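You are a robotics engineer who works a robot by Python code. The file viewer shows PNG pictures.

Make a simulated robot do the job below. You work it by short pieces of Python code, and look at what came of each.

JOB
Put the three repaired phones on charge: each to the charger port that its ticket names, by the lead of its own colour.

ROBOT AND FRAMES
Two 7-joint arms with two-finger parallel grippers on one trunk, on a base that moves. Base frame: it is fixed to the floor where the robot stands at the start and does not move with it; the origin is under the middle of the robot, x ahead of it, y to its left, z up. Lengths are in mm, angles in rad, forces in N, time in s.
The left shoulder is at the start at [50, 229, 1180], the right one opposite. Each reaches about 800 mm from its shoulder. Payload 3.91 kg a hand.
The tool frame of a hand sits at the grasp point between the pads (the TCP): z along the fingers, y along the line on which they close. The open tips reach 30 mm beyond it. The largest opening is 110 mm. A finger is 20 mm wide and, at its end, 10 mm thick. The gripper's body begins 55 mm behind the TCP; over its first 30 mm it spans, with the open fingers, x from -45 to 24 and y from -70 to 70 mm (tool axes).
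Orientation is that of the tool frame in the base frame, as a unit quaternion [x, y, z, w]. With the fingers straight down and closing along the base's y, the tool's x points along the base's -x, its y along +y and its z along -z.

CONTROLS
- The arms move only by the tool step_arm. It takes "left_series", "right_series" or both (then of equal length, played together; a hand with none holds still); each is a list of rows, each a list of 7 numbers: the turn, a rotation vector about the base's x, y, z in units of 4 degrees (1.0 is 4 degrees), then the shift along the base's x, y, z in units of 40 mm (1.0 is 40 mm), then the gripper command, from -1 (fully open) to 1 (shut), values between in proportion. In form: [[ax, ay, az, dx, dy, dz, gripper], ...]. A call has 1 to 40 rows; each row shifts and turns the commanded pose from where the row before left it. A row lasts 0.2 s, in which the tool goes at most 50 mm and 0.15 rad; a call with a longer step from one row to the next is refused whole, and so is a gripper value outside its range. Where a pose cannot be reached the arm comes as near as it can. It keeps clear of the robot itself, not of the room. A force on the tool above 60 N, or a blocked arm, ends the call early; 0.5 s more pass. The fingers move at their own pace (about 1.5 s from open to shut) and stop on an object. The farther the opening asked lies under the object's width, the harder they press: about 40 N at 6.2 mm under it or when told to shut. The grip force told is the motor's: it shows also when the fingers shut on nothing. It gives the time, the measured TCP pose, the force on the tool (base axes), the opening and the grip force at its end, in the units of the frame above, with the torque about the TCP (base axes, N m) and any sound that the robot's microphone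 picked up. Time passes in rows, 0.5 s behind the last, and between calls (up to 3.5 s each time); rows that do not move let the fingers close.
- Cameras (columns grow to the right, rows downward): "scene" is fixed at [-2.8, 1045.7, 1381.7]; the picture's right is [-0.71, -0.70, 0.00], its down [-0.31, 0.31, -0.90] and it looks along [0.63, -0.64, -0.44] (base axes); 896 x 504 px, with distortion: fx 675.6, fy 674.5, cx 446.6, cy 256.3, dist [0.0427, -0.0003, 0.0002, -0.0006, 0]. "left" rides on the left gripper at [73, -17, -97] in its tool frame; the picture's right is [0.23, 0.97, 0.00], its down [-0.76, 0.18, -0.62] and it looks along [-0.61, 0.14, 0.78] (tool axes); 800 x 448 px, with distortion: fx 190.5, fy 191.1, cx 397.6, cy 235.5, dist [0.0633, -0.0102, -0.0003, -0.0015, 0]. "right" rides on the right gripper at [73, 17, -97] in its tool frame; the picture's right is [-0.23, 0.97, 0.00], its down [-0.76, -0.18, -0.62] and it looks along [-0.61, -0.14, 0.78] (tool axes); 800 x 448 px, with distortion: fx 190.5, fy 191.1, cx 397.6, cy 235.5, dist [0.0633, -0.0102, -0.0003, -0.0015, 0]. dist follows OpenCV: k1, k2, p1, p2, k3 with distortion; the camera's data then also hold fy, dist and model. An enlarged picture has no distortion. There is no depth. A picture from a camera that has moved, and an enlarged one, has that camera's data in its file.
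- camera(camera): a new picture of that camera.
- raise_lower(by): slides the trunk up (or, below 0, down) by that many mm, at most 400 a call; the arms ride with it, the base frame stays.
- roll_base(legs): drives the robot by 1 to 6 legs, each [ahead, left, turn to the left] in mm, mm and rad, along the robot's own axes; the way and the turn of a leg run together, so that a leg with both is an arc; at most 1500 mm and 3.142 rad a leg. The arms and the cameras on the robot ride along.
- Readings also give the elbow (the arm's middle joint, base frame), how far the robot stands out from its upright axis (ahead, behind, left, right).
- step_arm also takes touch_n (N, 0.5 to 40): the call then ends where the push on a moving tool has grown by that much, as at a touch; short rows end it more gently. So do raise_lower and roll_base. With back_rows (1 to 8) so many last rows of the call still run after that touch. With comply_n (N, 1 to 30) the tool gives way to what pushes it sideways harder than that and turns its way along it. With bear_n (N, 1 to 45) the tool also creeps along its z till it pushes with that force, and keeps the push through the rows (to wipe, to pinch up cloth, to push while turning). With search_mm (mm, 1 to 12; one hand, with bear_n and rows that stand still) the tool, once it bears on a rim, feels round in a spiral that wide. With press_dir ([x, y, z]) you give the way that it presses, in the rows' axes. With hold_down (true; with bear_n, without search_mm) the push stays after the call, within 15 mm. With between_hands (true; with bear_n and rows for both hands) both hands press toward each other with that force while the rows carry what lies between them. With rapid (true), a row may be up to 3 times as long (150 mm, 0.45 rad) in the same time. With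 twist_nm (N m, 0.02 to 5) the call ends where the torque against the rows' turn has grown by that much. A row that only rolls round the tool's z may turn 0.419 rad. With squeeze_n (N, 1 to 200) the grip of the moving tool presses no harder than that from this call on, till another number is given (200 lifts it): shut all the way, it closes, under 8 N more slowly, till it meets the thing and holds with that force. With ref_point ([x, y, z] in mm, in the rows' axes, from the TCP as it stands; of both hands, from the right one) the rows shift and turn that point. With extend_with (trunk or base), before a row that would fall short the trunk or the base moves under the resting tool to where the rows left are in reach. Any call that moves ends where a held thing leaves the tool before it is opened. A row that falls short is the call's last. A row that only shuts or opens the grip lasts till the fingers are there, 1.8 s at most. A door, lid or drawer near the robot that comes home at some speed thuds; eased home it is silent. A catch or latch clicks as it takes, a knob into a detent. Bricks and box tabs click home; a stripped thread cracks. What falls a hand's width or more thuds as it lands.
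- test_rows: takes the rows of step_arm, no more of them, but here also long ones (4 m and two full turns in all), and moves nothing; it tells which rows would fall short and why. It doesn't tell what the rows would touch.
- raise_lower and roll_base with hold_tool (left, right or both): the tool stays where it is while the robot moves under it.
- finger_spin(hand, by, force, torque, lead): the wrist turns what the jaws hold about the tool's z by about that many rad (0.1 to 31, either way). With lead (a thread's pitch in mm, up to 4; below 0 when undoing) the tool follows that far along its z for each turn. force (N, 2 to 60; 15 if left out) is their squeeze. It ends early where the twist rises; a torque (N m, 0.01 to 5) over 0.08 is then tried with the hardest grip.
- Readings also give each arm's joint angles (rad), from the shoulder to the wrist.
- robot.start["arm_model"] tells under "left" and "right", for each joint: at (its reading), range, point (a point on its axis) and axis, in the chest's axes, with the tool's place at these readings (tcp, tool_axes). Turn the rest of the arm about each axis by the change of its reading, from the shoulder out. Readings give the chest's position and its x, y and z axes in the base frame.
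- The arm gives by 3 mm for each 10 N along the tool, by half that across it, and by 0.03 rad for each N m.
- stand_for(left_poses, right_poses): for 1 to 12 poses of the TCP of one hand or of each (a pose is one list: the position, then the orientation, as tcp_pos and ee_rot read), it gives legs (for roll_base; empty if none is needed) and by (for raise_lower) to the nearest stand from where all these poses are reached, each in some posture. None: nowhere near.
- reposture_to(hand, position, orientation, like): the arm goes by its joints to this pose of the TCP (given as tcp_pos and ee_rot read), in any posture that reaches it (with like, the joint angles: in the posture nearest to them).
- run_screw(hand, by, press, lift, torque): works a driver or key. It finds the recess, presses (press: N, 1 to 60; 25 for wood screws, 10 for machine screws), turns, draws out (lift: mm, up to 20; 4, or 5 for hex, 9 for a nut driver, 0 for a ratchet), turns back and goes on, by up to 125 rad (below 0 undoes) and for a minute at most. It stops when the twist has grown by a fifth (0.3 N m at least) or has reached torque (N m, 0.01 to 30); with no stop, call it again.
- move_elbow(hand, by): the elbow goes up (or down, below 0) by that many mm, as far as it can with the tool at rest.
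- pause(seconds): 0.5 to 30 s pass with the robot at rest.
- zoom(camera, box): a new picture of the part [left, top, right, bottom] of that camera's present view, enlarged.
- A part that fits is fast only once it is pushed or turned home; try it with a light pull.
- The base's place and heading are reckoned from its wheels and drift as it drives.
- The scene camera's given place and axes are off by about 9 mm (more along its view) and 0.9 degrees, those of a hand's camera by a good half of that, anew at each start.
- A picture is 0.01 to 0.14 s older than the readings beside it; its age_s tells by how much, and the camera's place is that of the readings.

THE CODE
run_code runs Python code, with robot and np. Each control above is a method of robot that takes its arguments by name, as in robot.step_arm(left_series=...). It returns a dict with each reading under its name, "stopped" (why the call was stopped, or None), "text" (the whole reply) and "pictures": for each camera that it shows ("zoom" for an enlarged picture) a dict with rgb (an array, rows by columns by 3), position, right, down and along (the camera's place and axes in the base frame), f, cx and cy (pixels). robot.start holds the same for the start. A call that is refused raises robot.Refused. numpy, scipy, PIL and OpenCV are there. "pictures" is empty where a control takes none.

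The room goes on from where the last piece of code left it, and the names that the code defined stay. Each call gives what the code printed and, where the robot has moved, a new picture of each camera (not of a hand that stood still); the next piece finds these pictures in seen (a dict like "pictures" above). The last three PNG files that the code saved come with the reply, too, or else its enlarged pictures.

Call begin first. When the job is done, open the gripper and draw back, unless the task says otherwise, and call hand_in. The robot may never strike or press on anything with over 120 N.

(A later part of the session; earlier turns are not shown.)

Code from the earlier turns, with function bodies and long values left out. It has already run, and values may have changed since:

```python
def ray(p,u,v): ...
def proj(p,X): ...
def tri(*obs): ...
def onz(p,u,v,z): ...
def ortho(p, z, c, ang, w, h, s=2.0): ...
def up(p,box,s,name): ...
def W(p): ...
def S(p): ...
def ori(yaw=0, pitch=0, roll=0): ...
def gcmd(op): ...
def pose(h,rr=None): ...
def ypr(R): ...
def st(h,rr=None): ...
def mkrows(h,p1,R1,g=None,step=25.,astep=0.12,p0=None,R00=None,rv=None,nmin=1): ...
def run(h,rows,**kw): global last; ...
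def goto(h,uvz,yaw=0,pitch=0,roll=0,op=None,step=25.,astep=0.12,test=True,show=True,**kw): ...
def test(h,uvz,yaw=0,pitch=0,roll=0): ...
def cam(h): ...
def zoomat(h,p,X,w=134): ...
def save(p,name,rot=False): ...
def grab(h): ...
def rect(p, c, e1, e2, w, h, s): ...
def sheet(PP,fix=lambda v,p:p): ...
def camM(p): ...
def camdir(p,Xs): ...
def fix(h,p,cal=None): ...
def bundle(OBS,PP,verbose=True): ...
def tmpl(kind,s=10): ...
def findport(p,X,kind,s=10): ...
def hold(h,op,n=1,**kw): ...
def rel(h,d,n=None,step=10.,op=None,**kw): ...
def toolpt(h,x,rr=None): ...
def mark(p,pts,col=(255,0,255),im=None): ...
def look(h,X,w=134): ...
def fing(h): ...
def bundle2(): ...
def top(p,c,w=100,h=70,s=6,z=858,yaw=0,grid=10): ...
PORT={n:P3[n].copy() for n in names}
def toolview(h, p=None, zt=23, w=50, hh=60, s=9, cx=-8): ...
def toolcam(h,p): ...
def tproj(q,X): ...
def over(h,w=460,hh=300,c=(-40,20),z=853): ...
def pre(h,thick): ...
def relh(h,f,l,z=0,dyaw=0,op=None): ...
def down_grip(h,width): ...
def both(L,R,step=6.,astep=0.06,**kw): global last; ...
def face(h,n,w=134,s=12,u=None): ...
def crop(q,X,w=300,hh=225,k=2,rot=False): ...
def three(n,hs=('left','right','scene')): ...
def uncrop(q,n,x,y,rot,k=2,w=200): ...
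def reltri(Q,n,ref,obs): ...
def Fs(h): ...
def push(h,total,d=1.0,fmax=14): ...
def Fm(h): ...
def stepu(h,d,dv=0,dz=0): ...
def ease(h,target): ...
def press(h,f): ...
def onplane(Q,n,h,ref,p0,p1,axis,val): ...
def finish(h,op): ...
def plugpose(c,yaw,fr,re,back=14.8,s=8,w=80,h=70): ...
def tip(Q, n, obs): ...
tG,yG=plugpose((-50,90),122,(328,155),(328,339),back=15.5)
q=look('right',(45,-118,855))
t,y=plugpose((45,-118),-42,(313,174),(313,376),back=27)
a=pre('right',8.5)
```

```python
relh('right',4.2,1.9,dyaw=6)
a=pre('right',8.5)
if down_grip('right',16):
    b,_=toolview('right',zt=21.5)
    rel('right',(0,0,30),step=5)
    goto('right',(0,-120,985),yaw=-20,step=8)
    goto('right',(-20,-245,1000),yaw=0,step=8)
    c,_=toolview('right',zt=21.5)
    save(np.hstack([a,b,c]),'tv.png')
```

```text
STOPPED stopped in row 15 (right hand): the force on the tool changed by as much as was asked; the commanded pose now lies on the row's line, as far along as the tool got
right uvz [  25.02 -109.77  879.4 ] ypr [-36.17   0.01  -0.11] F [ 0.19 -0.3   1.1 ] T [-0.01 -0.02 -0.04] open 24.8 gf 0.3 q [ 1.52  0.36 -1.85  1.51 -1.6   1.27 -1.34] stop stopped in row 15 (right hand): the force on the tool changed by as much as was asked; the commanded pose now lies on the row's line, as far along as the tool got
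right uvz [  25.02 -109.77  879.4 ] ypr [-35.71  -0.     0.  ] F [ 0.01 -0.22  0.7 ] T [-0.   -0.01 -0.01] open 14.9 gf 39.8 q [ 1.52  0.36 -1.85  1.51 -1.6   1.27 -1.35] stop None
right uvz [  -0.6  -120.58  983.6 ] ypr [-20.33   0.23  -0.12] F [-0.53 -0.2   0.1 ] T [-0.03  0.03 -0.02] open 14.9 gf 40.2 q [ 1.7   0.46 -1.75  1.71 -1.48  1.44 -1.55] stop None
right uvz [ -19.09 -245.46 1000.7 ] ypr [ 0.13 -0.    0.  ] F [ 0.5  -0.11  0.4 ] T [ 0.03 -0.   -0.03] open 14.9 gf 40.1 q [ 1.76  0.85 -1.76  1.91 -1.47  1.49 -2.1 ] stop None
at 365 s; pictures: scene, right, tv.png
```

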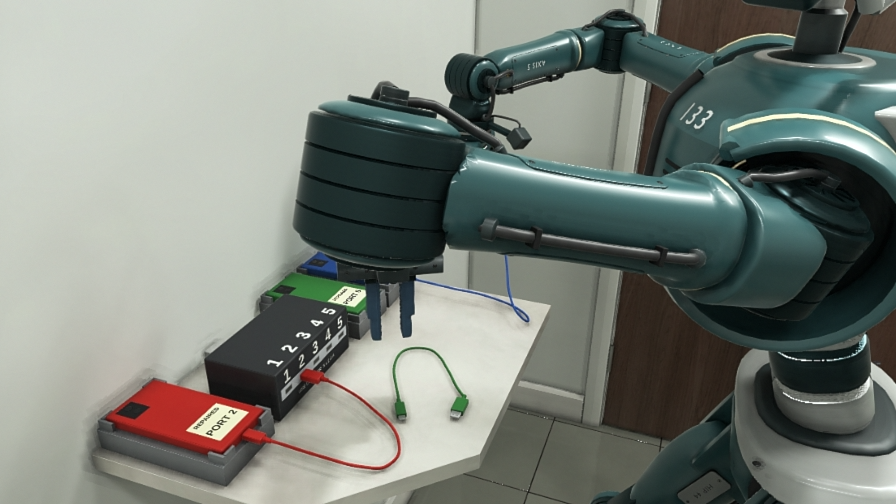

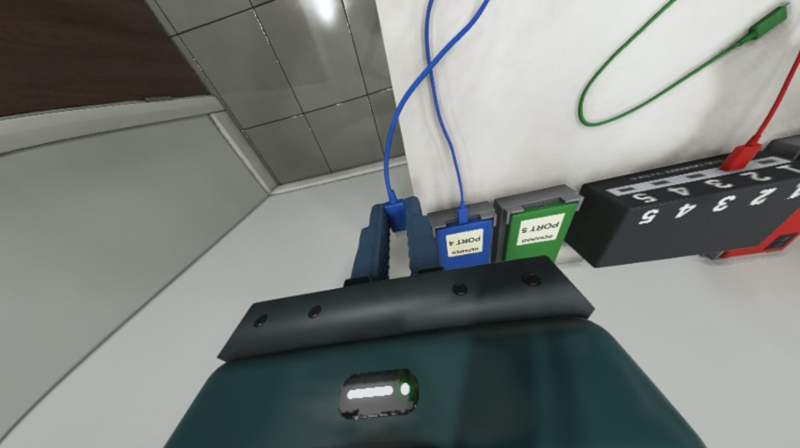

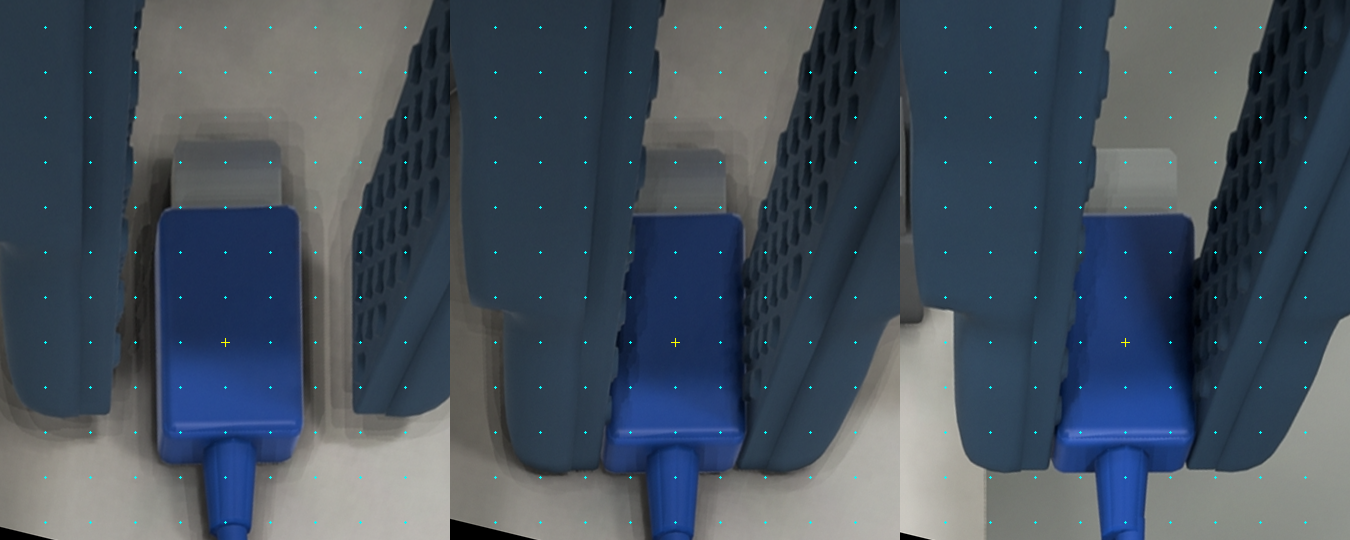

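```python
goto('left',(*tG,930),yaw=yG,op=21,step=15)
goto('left',(*tG,891),yaw=yG,op=21,step=10)
last=robot.pause(seconds=0.5)
save(pre('left',6.7),'tv.png')
```

```text
left uvz [-49.18  92.61 929.2 ] ypr [122.03   0.22   0.07] F [-0.14  0.17 -0.1 ] T [-0.04 -0.01  0.02] open 21.1 gf 0.1 q [ 1.8   0.64 -2.03  1.97 -1.52  1.2   0.26] stop None
left uvz [-49.75  89.36 892.1 ] ypr [121.92  -0.15  -0.29] F [ 0.21 -0.75 -1.9 ] T [-0.02 -0.02  0.04] open 21.1 gf 0.1 q [ 1.72  0.61 -2.07  1.94 -1.61  1.14  0.29] stop None
at 369 s; pictures: scene, left, tv.png
```

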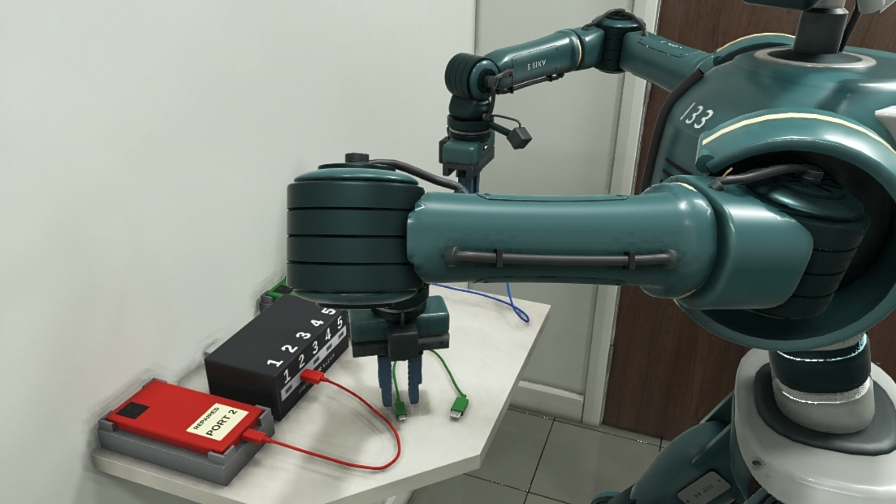

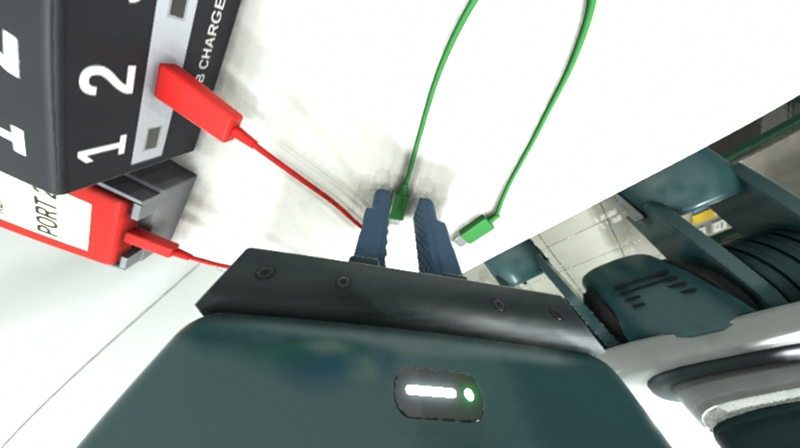

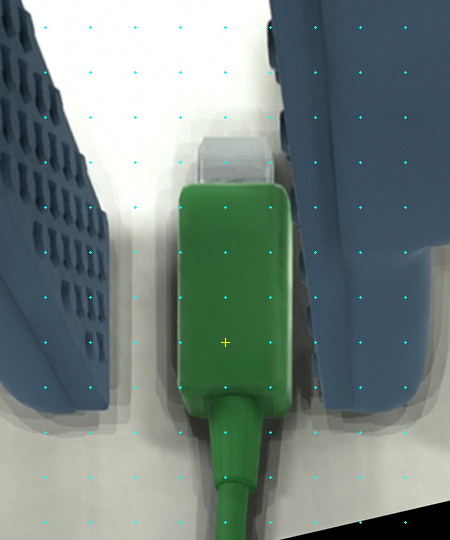

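```python
relh('left',1.8,-0.9)
if down_grip('left',12):
    a,_=toolview('left',zt=23.5)
    rel('left',(0,0,15),step=4)
    goto('left',(5,55,900),yaw=75,step=5,astep=0.08)
    goto('left',(25,0,905),yaw=30,step=5,astep=0.08)
    goto('left',(34,-74,910.8),yaw=0,step=5,astep=0.08)
    goto('left',(43,-74,910.8),step=3)
    last=robot.pause(seconds=0.5);st('left')
    b,_=toolview('left',zt=23.5)
    save(np.hstack([a,b]),'tv.png')
    Q=three('green')
```

```text
STOPPED stopped in row 15 (left hand): the force on the tool changed by as much as was asked; the commanded pose now lies on the row's line, as far along as the tool got
left uvz [-49.4   91.39 880.3 ] ypr [121.92  -0.15  -0.29] F [-0.35 -0.28 -0.4 ] T [0.01 0.02 0.02] open 21.1 gf 0.1 q [ 1.69  0.61 -2.08  1.93 -1.64  1.13  0.29] stop stopped in row 15 (left hand): the force on the tool changed by as much as was asked; the commanded pose now lies on the row's line, as far along as the tool got
left uvz [-49.4   91.39 880.3 ] ypr [121.92  -0.15  -0.29] F [-0.79  0.68  0.1 ] T [ 0.01 -0.01  0.01] open 11.1 gf 39.9 q [ 1.69  0.61 -2.08  1.93 -1.64  1.13  0.29] stop None
left uvz [  5.55  55.98 898.7 ] ypr [75.01  0.03  0.32] F [ 0.47 -0.43  0.9 ] T [ 0.01 -0.01  0.  ] open 11.1 gf 40.2 q [ 1.69  0.46 -2.    1.68 -1.5   1.19 -0.66] stop None
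left uvz [ 24.07   0.23 905.  ] ypr [30.26 -0.11 -0.46] F [ 0.23  0.77 -0.6 ] T [ 0.03  0.01 -0.04] open 11.2 gf 39.5 q [ 1.67  0.3  -1.94  1.52 -1.46  1.23 -1.44] stop None
left uvz [ 34.51 -73.93 911.5 ] ypr [-0.23  0.18  0.31] F [-0.04 -0.09 -0.1 ] T [ 0.   -0.04  0.02] open 11.2 gf 39.9 q [ 1.62  0.07 -1.88  1.28 -1.44  1.3  -1.96] stop None
left uvz [ 44.04 -73.68 910.7 ] ypr [-0.23  0.16  0.2 ] F [-0.73 -0.66  0.7 ] T [-0.03  0.01 -0.01] open 11.2 gf 40.0 q [ 1.61  0.05 -1.87  1.23 -1.43  1.31 -2.  ] stop None
left uvz [ 43.86 -73.6  910.7 ] ypr [-0.23  0.16  0.2 ] F [0.84 0.17 0.3 ] T [ 0.02  0.01 -0.01] open 11.2 gf 40.0 q [ 1.61  0.05 -1.87  1.23 -1.43  1.31 -2.  ] stop None
left port seen at [ 71.85 -73.59 881.73] 0.56
right port seen at [ 71.85 -72.69 881.53] 0.54
scene port seen at [ 71.85 -73.99 883.83] 0.83
at 387 s; pictures: scene, left, tv.png, three.png
```

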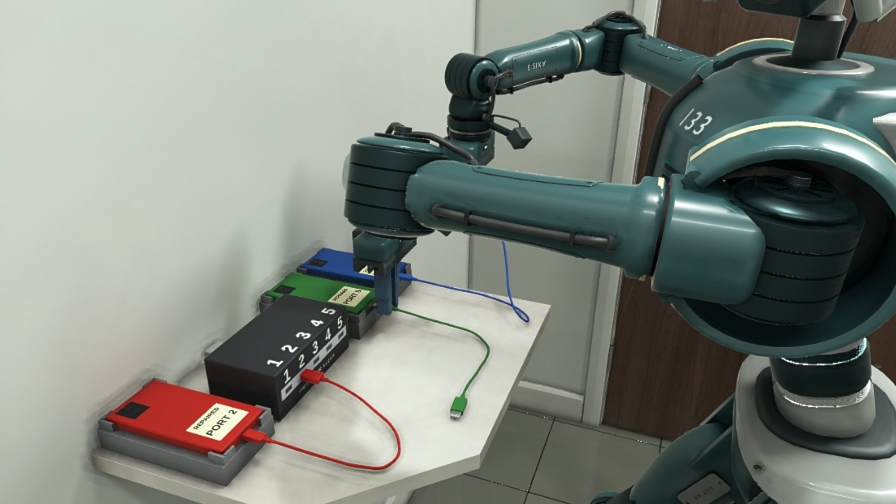

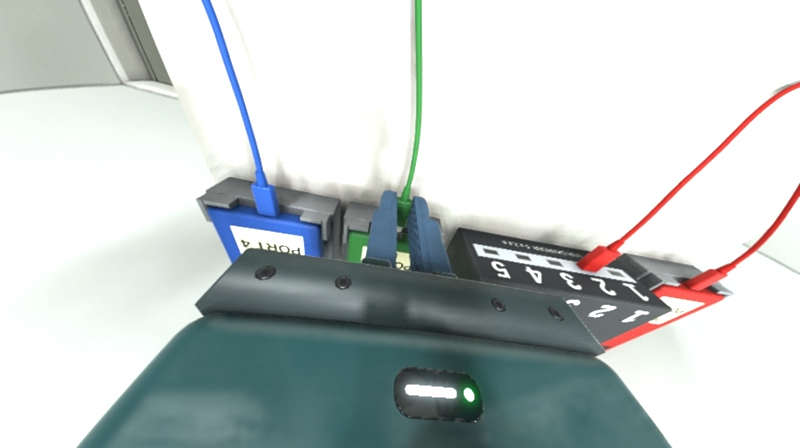

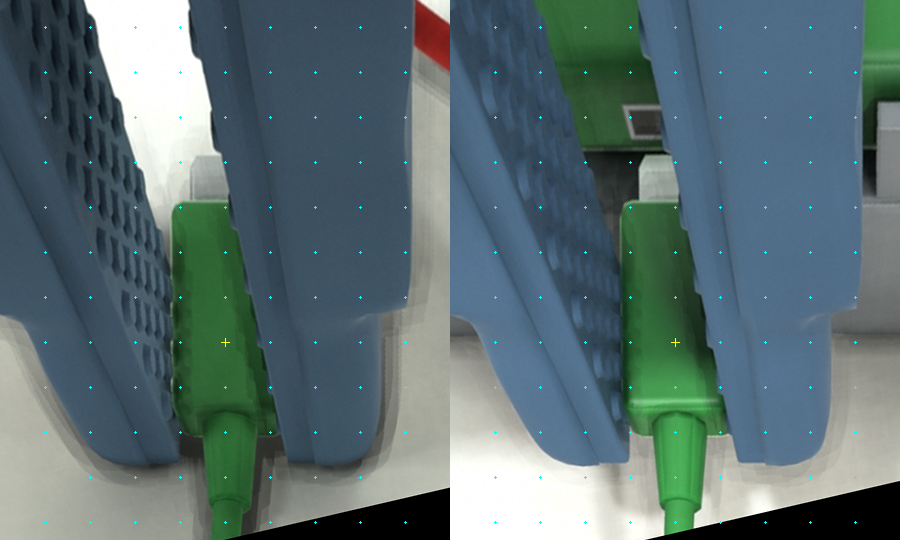

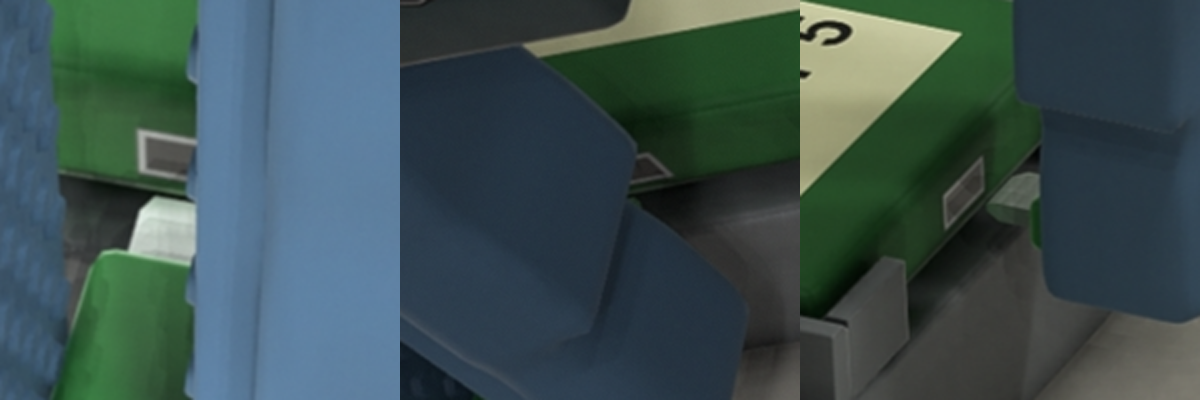

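```python
X=tip(Q,'green',[('left',(0,5.4,0),(137.5,150),(0,3.6,0.65),(155,196)),('scene',(0,0,0),(965,192),(0,3.6,0.65),(987,204)),('scene',(0,0,0),(965,192),(0,-3.6,0.65),(1015,174))])
rel('left',(-X[0]-1.5,-X[1],-X[2]),n=3);last=robot.pause(seconds=0.5);st('left')
Q=three('green',('left','scene'))
```

```text
tip [-4.68 -0.6   0.47] res [0.   0.21 0.21]
left uvz [ 47.43 -73.44 911.5 ] ypr [-0.23 -0.45  0.09] F [0.62 0.16 0.4 ] T [-0.01 -0.05 -0.02] open 11.1 gf 39.9 q [ 1.61  0.05 -1.87  1.21 -1.42  1.31 -2.01] stop None
left port seen at [ 71.85 -77.39 888.23] 0.24
scene port seen at [ 71.85 -73.99 883.73] 0.52
at 388 s; pictures: scene, three.png
```

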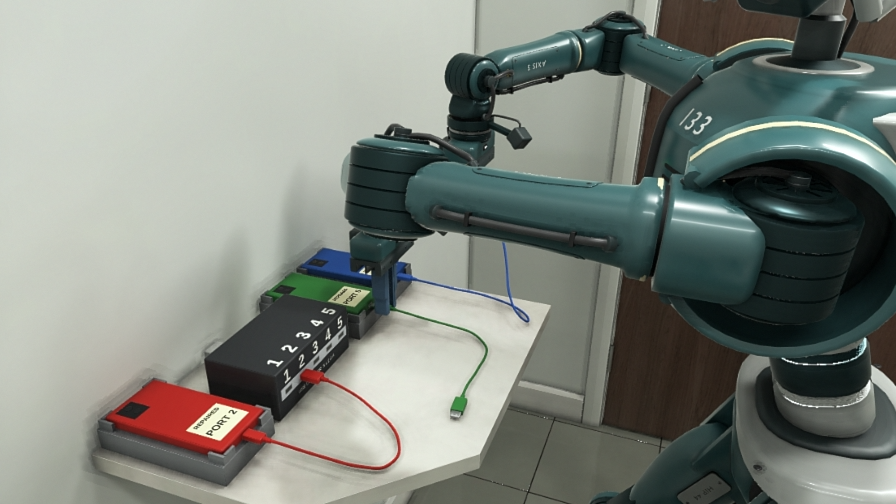

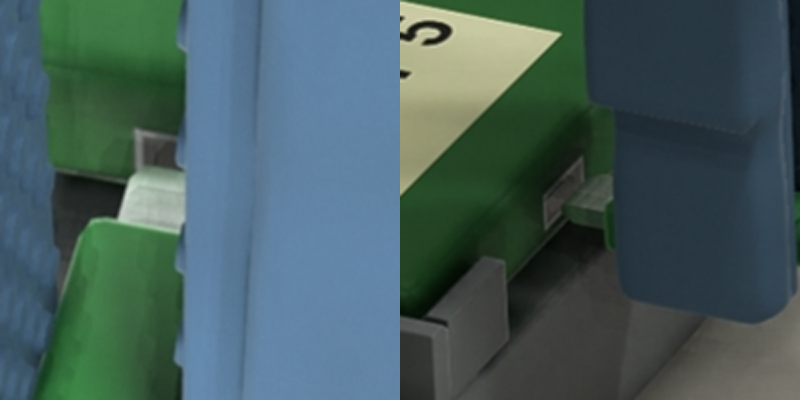

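```python
X=tip(Q,'green',[('left',(0,5.4,0),(134.5,150),(0,3.6,0.65),(142,167)),('scene',(0,0,0),(564.5,193),(0,3.6,0.65),(565,205)),('scene',(0,0,0),(564.5,193),(0,-3.6,0.65),(594,176))])
if abs(X[1])<0.9 and abs(X[2])<0.9:
    rel('left',(0,-X[1],-X[2]))
    push('left',20,1.0,15);st('left')
    Q=three('green',('left','scene'))
```

```text
tip [-2.42  0.7   0.66] res [0.04 0.2  0.22]
1.0 [ 48.59 -74.28 908.4 ] [-0.44  0.74 -0.5 ] []
2.0 [ 48.22 -74.12 909.8 ] [-0.97 -0.22  0.3 ] []
3.0 [ 50.2  -74.35 910.3 ] [-1.98  1.21 -0.3 ] []
4.0 [ 50.41 -75.1  910.7 ] [-2.52 -0.74  0.5 ] []
5.0 [ 50.74 -75.35 910.6 ] [-2.69  1.09 -0.1 ] []
6.0 [ 50.83 -75.39 910.7 ] [-5.34  1.28  0.6 ] []
7.0 [ 52.21 -73.27 911.4 ] [-6.18 -0.86  0.3 ] []
8.0 [ 51.67 -74.24 911.3 ] [-7.79  0.95  1.1 ] []
9.0 [ 51.9  -74.23 911.4 ] [-8.68  0.91  1.  ] []
10.0 [ 52.09 -74.53 910.2 ] [-10.19   2.68   0.9 ] []
11.0 [ 54.81 -73.33 910.6 ] [-7.56  1.94  1.2 ] []
12.0 [ 56.79 -73.56 909.6 ] [-7.9   2.42  1.1 ] ['heard: snap']
13.0 [ 57.11 -73.59 909.6 ] [-9.27  2.05  1.  ] []
14.0 [ 57.2  -73.63 909.7 ] [-11.75   3.37   3.7 ] []
15.0 [ 57.33 -73.58 909.7 ] [-14.1    2.01   1.5 ] []
16.0 [ 56.4  -73.93 911.2 ] [-15.29   2.54   1.  ] []
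left uvz [ 56.4  -73.93 911.2 ] ypr [-0.23 -1.06 -0.01] F [-15.29   2.54   1.  ] T [0.05 0.34 0.  ] open 11.1 gf 39.9 q [ 1.59  0.03 -1.86  1.13 -1.41  1.33 -2.07] stop None
left port seen at [ 71.85 -79.19 885.73] 0.23
scene port seen at [ 71.85 -65.79 878.03] 0.31
at 403 s; pictures: scene, left, three.png
```

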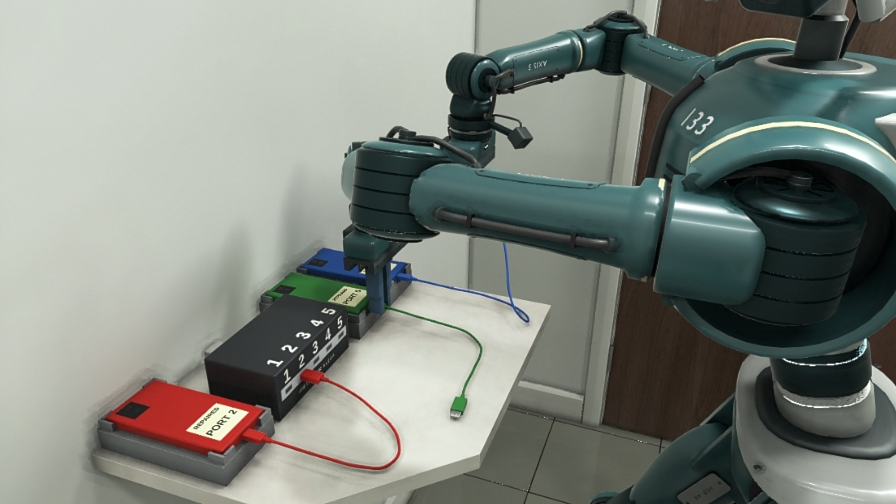

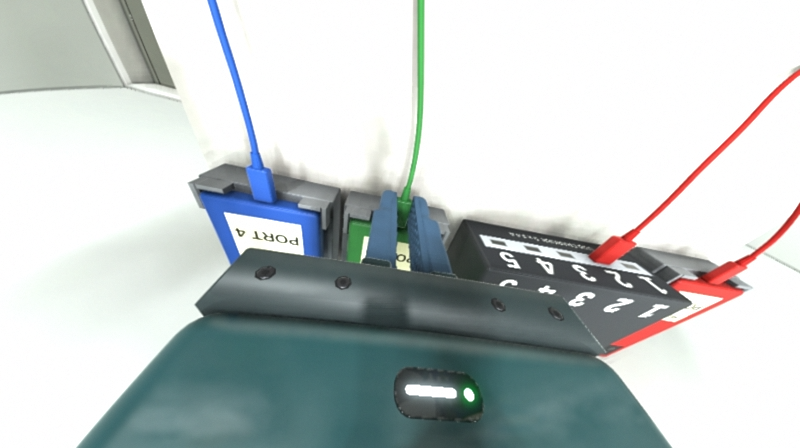

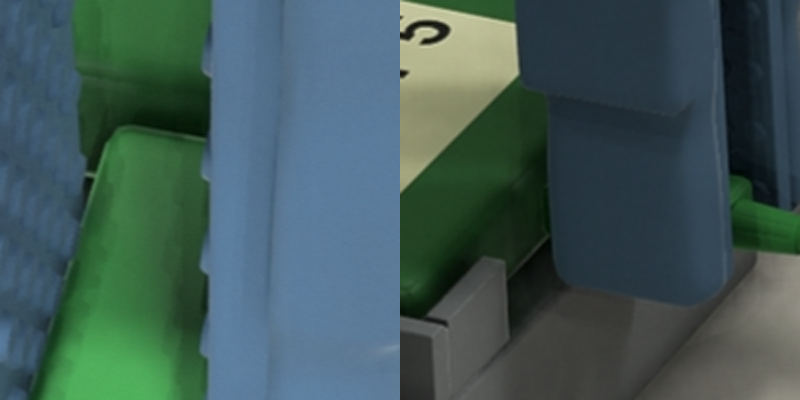

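```python
finish('left',18.5)
c=S(onz(fix('scene',cam('scene')),459,405,857))[:2];print(c)
goto('left',(-20,0,975),yaw=40,op=26)
goto('left',(c[0],c[1]+5,950),yaw=95)
save(look('scene',PORT['green'],150),'sc.png')
q=look('left',(*c,855),160);save(top(q,c,80,70,8,z=858.5,yaw=95),'top.png')
```

```text
-2.0 [ 56.14 -74.04 911.1 ] [-12.28   2.83   2.83] []
-2.0 [ 56.09 -73.9  911.  ] [-7.52  1.16  0.55] []
-2.0 [ 55.91 -73.82 910.9 ] [-3.2  -0.31 -0.14] []
-1.921855417555922 [ 56.68 -74.06 910.1 ] [ 1.07 -0.11 -0.5 ] []
-0.5 [ 56.55 -74.11 910.1 ] [ 1.06  0.61 -0.03] []
-0.5 [ 56.36 -74.03 910.1 ] [ 3.62 -1.13 -0.55] []
1.5 [ 56.46 -74.07 910.1 ] [0.59 0.04 0.44] []
1.5 [ 57.22 -74.08 910.2 ] [-3.27  1.29  0.63] []
1.5 [ 57.22 -74.08 910.2 ] [-4.96  1.88  2.77] []
1.5 [ 55.94 -74.49 911.7 ] [-8.61  1.49  3.1 ] []
1.5 [ 56.12 -74.57 911.8 ] [-11.4    2.56   1.46] []
-2.0 [ 55.94 -74.49 911.7 ] [-8.75  1.84  2.61] []
-2.0 [ 55.94 -74.49 911.6 ] [-4.34  1.59  0.72] []
-1.1350131676343558 [ 55.75 -74.41 911.6 ] [-2.39 -0.03 -0.01] []
-0.5 [ 55.75 -74.41 911.5 ] [-0.52 -0.46 -0.15] []
left uvz [ 55.75 -74.41 911.5 ] ypr [-0.1   0.06 -0.25] F [ 0.09 -0.04  0.9 ] T [-0.02  0.01 -0.01] open 18.2 gf 0.0 q [ 1.6   0.04 -1.86  1.17 -1.43  1.31 -2.04] stop None
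[-118.8    67.52]
left uvz [-21.     1.03 973.2 ] ypr [39.91 -0.1   0.06] F [0.35 0.28 0.6 ] T [-0.02  0.03  0.  ] open 26.1 gf 0.0 q [ 1.78  0.37 -1.87  1.74 -1.41  1.32 -1.13] stop None
left uvz [-118.11   72.29  952.7 ] ypr [95.07 -0.16  0.04] F [-0.76  0.01 -0.4 ] T [0.   0.03 0.01] open 26.1 gf 0.0 q [ 1.85  0.64 -2.01  2.22 -1.55  1.22  0.04] stop None
at 427 s; pictures: scene, left, sc.png, top.png
```

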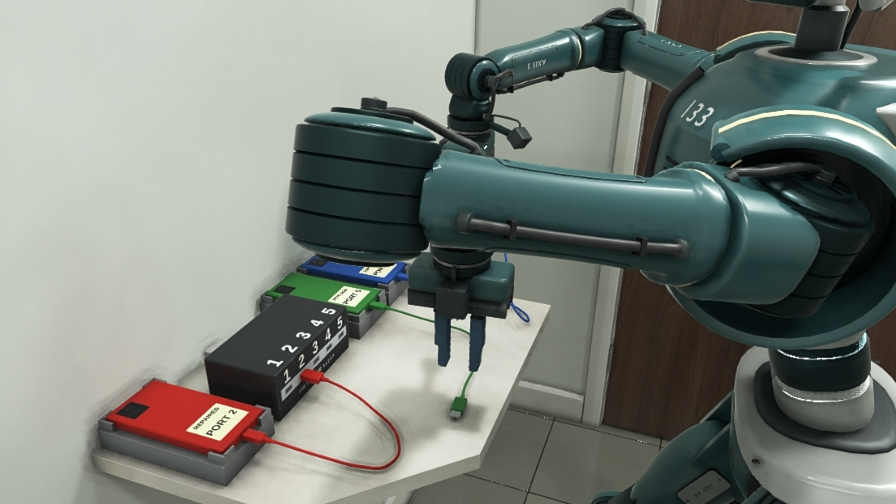

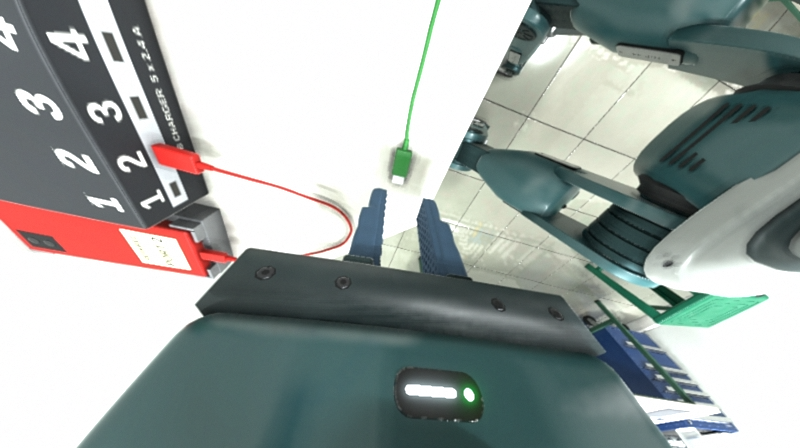

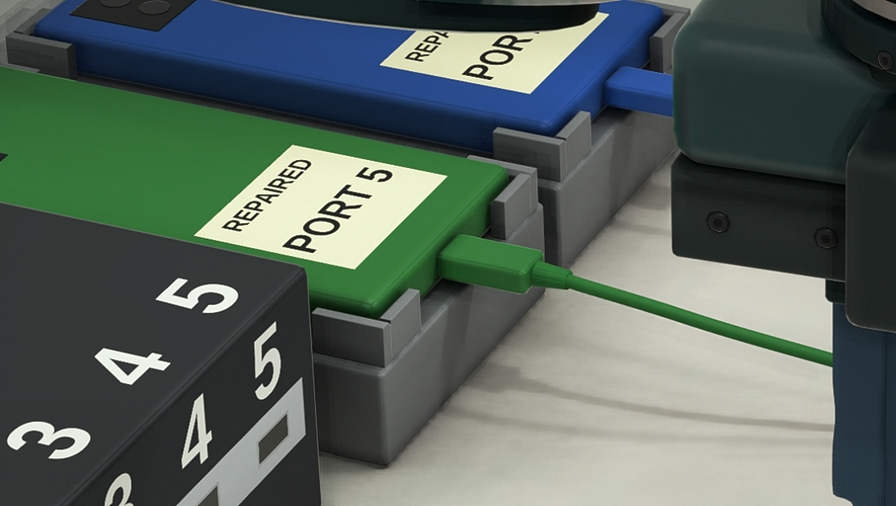

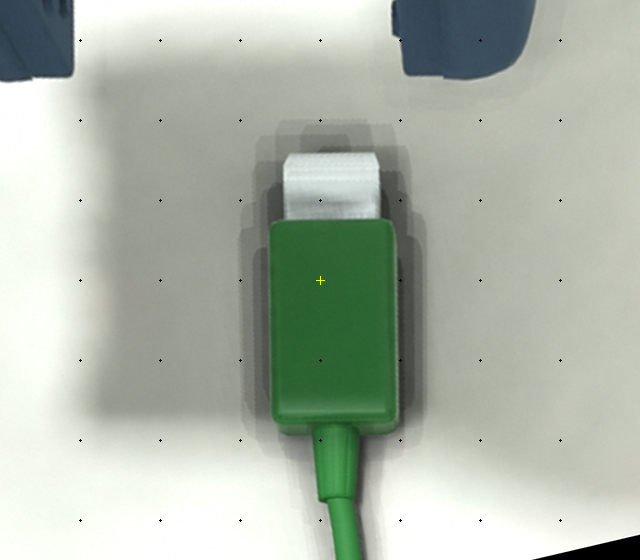

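```python
t,y=plugpose(c,95,(333,220),(335,421))
goto('left',(*t,891),yaw=y,op=26,step=12)
last=robot.pause(seconds=0.5)
save(pre('left',8.5),'tv.png')
```

```text
tcp [-116.4   60.4] yaw 95.6
left uvz [-117.24   60.96  888.6 ] ypr [95.49 -0.04 -0.16] F [-0.74 -0.44  0.3 ] T [0.01 0.01 0.  ] open 26.1 gf 0.0 q [ 1.7   0.55 -2.09  2.13 -1.73  1.13  0.11] stop None
at 429 s; pictures: scene, left, tv.png
```

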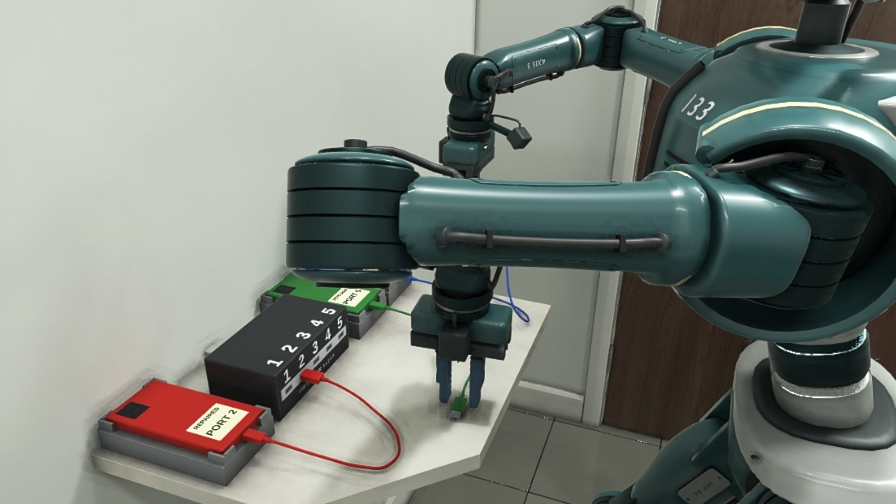

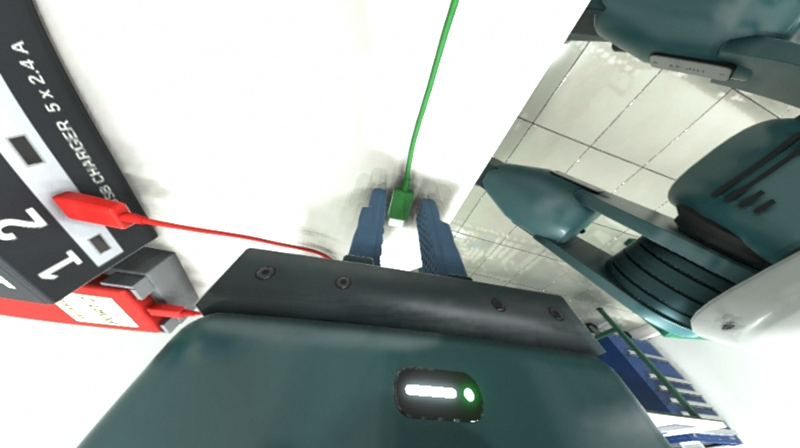

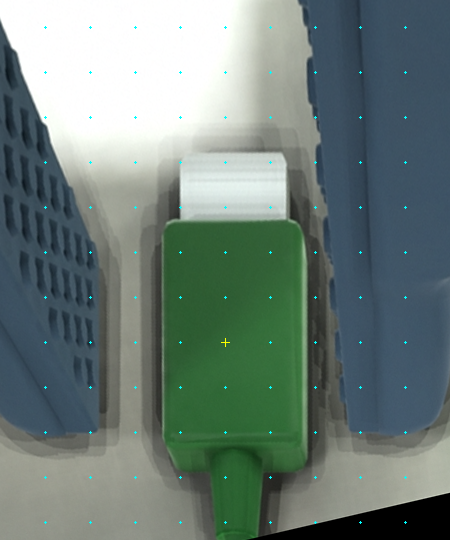

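```python
relh('left',-1.0,-0.8)
if down_grip('left',16):
    a,_=toolview('left',zt=21.5)
    rel('left',(0,0,15),step=4)
    goto('left',(-40,50,905),yaw=45,step=5,astep=0.08)
    goto('left',(34,15,909.9),yaw=0,step=5,astep=0.08)
    goto('left',(43,15,909.9),step=3)
    last=robot.pause(seconds=0.5);st('left')
    b,_=toolview('left',zt=21.5)
    save(np.hstack([a,b]),'tv.png')
    Q=three('p5')
```

```text
STOPPED stopped in row 12 (left hand): the force on the tool changed by as much as was asked; the commanded pose now lies on the row's line, as far along as the tool got
left uvz [-114.7    60.26  880.4 ] ypr [95.49 -0.04 -0.16] F [-0.66 -0.25  0.2 ] T [-0.02  0.01 -0.04] open 26.1 gf 0.0 q [ 1.68  0.54 -2.1   2.12 -1.75  1.12  0.12] stop stopped in row 12 (left hand): the force on the tool changed by as much as was asked; the commanded pose now lies on the row's line, as far along as the tool got
left uvz [-114.7    60.26  880.4 ] ypr [95.49 -0.04 -0.16] F [-0.66 -0.25 -0.5 ] T [-0.05 -0.03  0.  ] open 14.6 gf 39.7 q [ 1.68  0.54 -2.1   2.12 -1.75  1.12  0.12] stop None
left uvz [-39.44  50.07 905.4 ] ypr [45.32  0.04  0.25] F [-0.3  -0.19 -0.2 ] T [ 0.01 -0.01  0.05] open 14.6 gf 40.0 q [ 1.71  0.48 -2.04  1.85 -1.55  1.16 -1.01] stop None
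left uvz [ 34.94  14.55 910.5 ] ypr [-0.21 -0.    0.  ] F [-0.09  0.04 -0.1 ] T [ 0.    0.01 -0.01] open 14.7 gf 39.6 q [ 1.64  0.32 -1.94  1.48 -1.47  1.23 -2.01] stop None
left uvz [ 42.13  15.94 910.2 ] ypr [-0.1  -0.02 -0.11] F [ 0.55 -0.24 -0.4 ] T [ 0.02  0.02 -0.04] open 14.7 gf 40.1 q [ 1.63  0.31 -1.94  1.45 -1.46  1.24 -2.04] stop None
left uvz [ 42.09  15.85 910.3 ] ypr [-0.1 -0.   0. ] F [ 0.41 -1.06  0.1 ] T [-0.01  0.03 -0.01] open 14.7 gf 39.2 q [ 1.63  0.31 -1.94  1.45 -1.46  1.23 -2.04] stop None
left port seen at [ 71.94  15.1  880.74] 0.5
right port seen at [ 71.94  12.8  883.54] 0.5
scene port seen at [ 71.94  15.   883.54] 0.69
at 444 s; pictures: scene, left, tv.png, three.png
```

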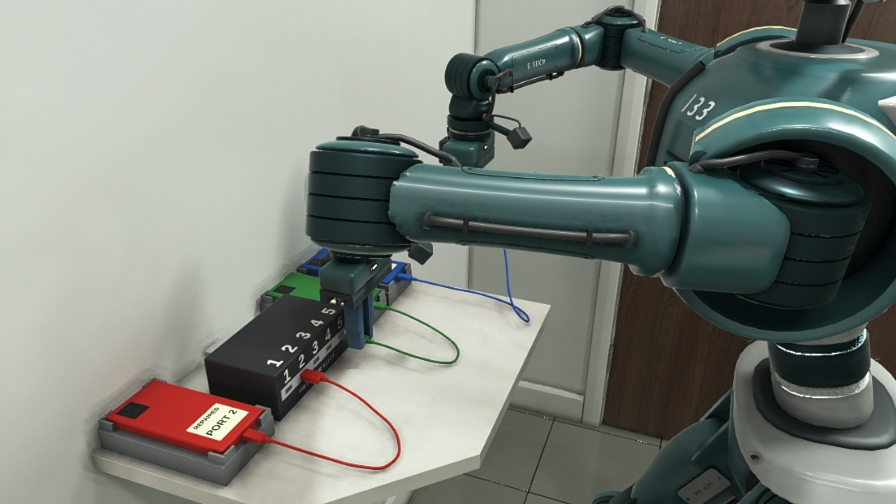

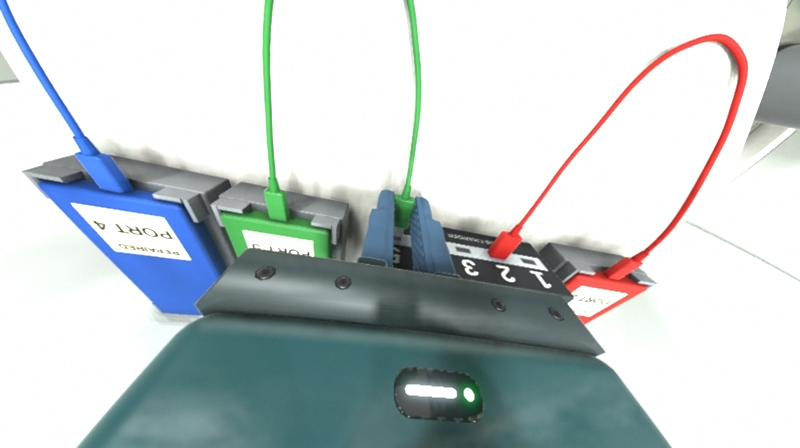

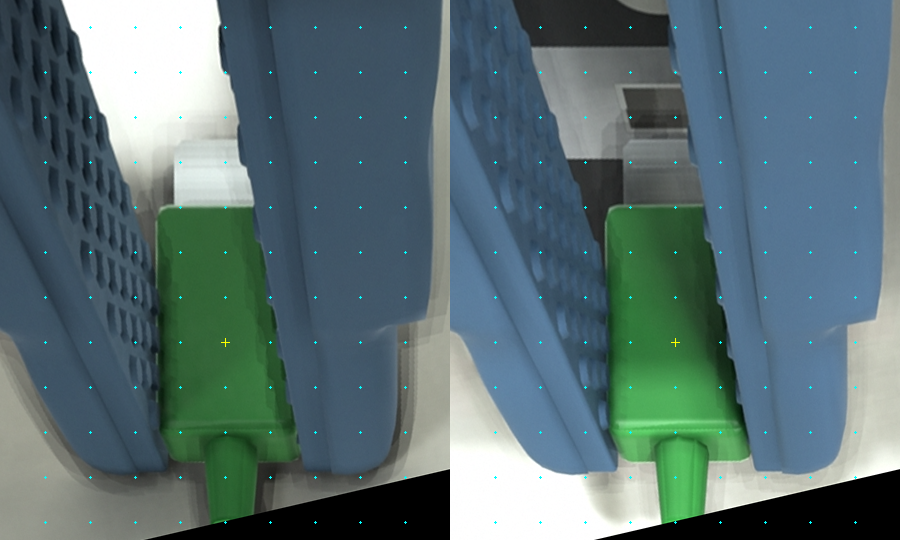

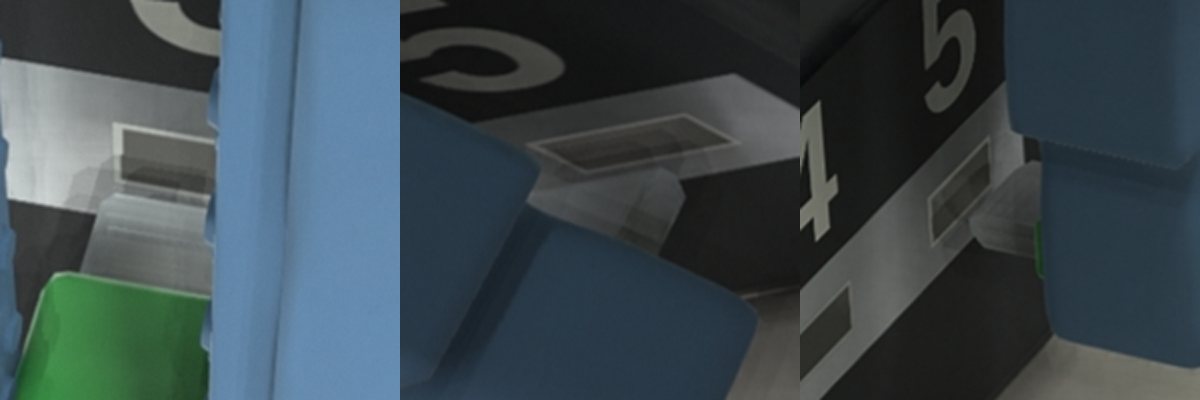

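```python
X=tip(Q,'p5',[('left',(0,7.25,0),(113,152),(0,5.45,1.15),(114,194)),('right',(0,0,0),(635,144.5),(0,-5.45,1.15),(664,168)),('scene',(0,0,0),(960,191.5),(0,5.45,1.15),(970,217))])
if abs(X[1])<1.2 and abs(X[2])<1.2:
    rel('left',(-X[0]-1.3,-X[1],-X[2]),n=3)
    push('left',22,1.0,16);st('left')
    Q=three('p5',('left','scene'))
```

```text
tip [-4.46  0.45 -0.2 ] res [0.2  0.17 0.2 ]
1.0 [ 45.78  15.3  909.  ] [-0.43 -0.47 -1.  ] []
2.0 [ 47.52  15.51 909.7 ] [ 0.14 -0.17  0.5 ] []
3.0 [ 48.01  15.63 909.7 ] [-1.08 -0.94 -0.2 ] []
4.0 [ 48.18  13.8  909.9 ] [-3.32  1.15  0.5 ] []
5.0 [ 50.27  15.06 908.8 ] [-2.83 -0.71 -0.8 ] []
6.0 [ 50.54  14.93 908.9 ] [-5.25  0.26  0.1 ] []
7.0 [ 50.41  14.88 910.  ] [-6.99  0.05  0.  ] []
8.0 [ 50.86  14.9  910.1 ] [-6.83  0.63  1.1 ] []
9.0 [ 52.13  15.54 909.7 ] [-7.04  0.18  1.  ] []
10.0 [ 54.15  14.42 909.5 ] [-5.96  1.12  0.2 ] []
11.0 [ 54.28  14.47 909.6 ] [-7.63  0.33  0.2 ] []
12.0 [ 54.32  15.55 909.9 ] [-7.86 -0.44  1.1 ] []
13.0 [ 56.26  13.26 908.9 ] [-8.07  0.31  0.2 ] ['heard: snap']
14.0 [ 56.62  14.09 910.5 ] [-8.96  0.05 -0.6 ] []
15.0 [ 56.72  14.05 910.5 ] [-9.34 -0.33  0.  ] []
16.0 [ 56.81  14.01 910.6 ] [-13.46   1.72   0.  ] []
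17.0 [ 56.94  14.06 910.6 ] [-14.57   1.45   1.2 ] []
18.0 [ 56.94  14.06 910.6 ] [-15.36   2.13   0.8 ] []
19.0 [ 57.12  13.97 910.7 ] [-19.35   3.25   3.  ] []
left uvz [ 57.12  13.97 910.7 ] ypr [-0.24 -1.37  0.17] F [-19.35   3.25   3.  ] T [0.07 0.38 0.07] open 14.7 gf 39.8 q [ 1.61  0.27 -1.92  1.34 -1.43  1.26 -2.12] stop None
left port seen at [ 71.94  18.7  878.14] 0.46
scene port seen at [ 71.94  16.2  883.94] 0.32
at 462 s; pictures: scene, left, three.png
```

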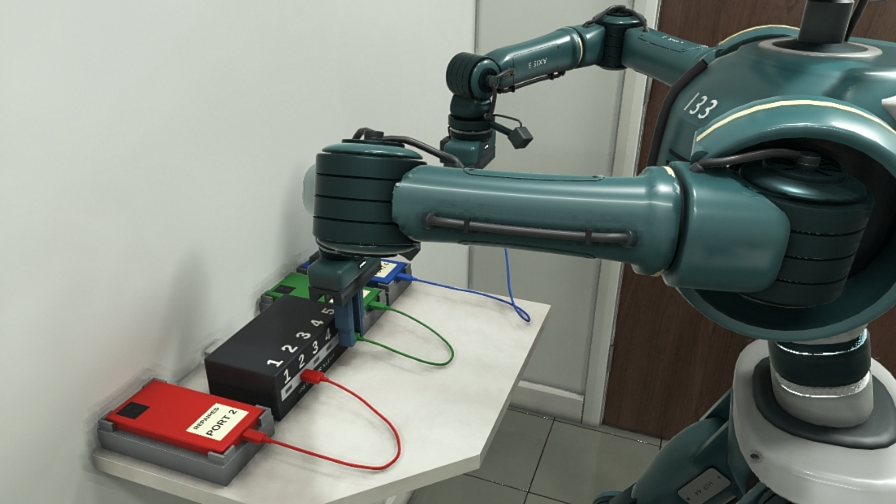

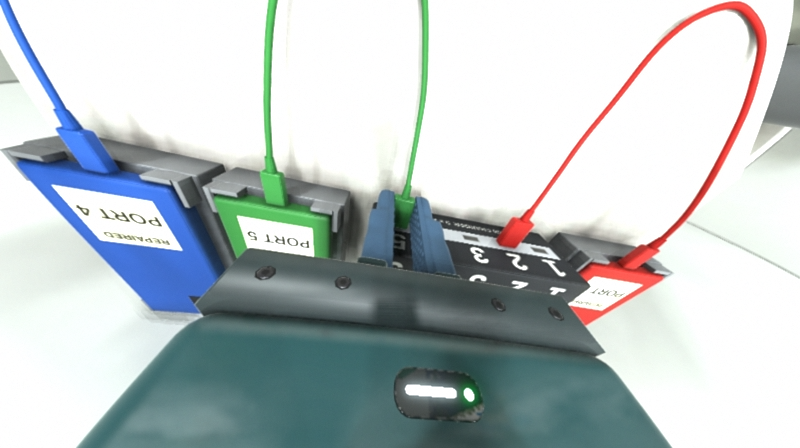

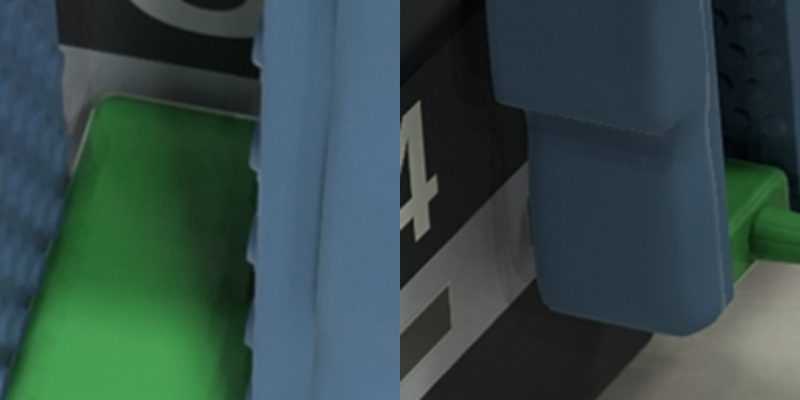

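```python
finish('left',22)
goto('left',(0,120,990))
goto('left',(5,240,975),yaw=-10,pitch=15)
goto('right',(-35,-110,1000),step=8)
goto('right',(-25,47,975),step=8)
goto('right',(30,47,940),step=6)
```

```text
-2.0 [ 57.03  14.02 910.6 ] [-14.13   1.61   1.2 ] []
-2.0 [ 56.85  14.1  910.5 ] [-10.07   0.37   0.25] []
-2.0 [ 56.72  14.05 910.4 ] [-6.51  0.71 -0.24] []
-2.0 [ 56.62  14.09 910.3 ] [-3.26 -0.62 -0.82] []
-1.9450845419110254 [ 56.31  14.12 910.2 ] [ 2.69 -0.86 -0.93] []
1.5 [ 56.4   14.08 910.3 ] [ 0.24 -0.28 -0.07] []
1.5 [ 56.44  14.17 910.3 ] [-2.18 -1.03  0.22] []
1.5 [ 56.62  14.09 910.4 ] [-7.12  0.37  1.  ] []
1.5 [ 56.68  13.95 910.5 ] [-9.84  2.14  1.61] []
-2.0 [ 56.72  14.05 910.4 ] [-7.01  0.24  0.64] []
-2.0 [ 56.53  14.13 910.3 ] [-2.58 -0.68 -0.36] []
-0.5 [ 56.4   14.08 910.3 ] [-0.6  -0.24 -0.39] []
left uvz [ 56.44  14.17 910.3 ] ypr [-0.1   0.09 -0.14] F [ 0.58 -0.91  0.7 ] T [-0.02  0.02  0.02] open 21.7 gf 0.1 q [ 1.62  0.28 -1.94  1.37 -1.45  1.23 -2.09] stop None
left uvz [ -0.37 120.14 990.5 ] ypr [-0.1   0.09 -0.14] F [-0.25 -0.32  0.4 ] T [-0.01 -0.03  0.  ] open 21.7 gf 0.0 q [ 1.85  0.69 -1.92  1.81 -1.4   1.35 -2.08] stop None
left uvz [  5.73 238.82 974.8 ] ypr [-9.61 14.96  0.2 ] F [0.06 0.63 0.5 ] T [-0.03  0.    0.03] open 21.7 gf 0.0 q [ 1.87  1.11 -2.01  1.99 -1.69  1.17 -2.42] stop None
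right uvz [ -34.24 -109.11 1002.1 ] ypr [ 0.13 -0.02 -0.11] F [ 0.77 -0.23 -0.8 ] T [-0.    0.02 -0.01] open 14.9 gf 40.2 q [ 1.72  0.47 -1.72  1.83 -1.47  1.46 -1.79] stop None
right uvz [-25.93  47.23 973.5 ] ypr [-0.23  0.36  0.04] F [-0.07 -0.41 -0.4 ] T [-0.01 -0.01 -0.01] open 14.9 gf 40.5 q [ 1.63 -0.03 -1.71  1.39 -1.49  1.45 -1.72] stop None
right uvz [ 30.99  45.75 939.5 ] ypr [-0.23 -0.16 -0.2 ] F [0.53 0.2  0.2 ] T [-0.02  0.01  0.01] open 14.9 gf 40.1 q [ 1.55 -0.1  -1.74  1.09 -1.51  1.42 -1.94] stop None
at 493 s; pictures: scene, right, left
```

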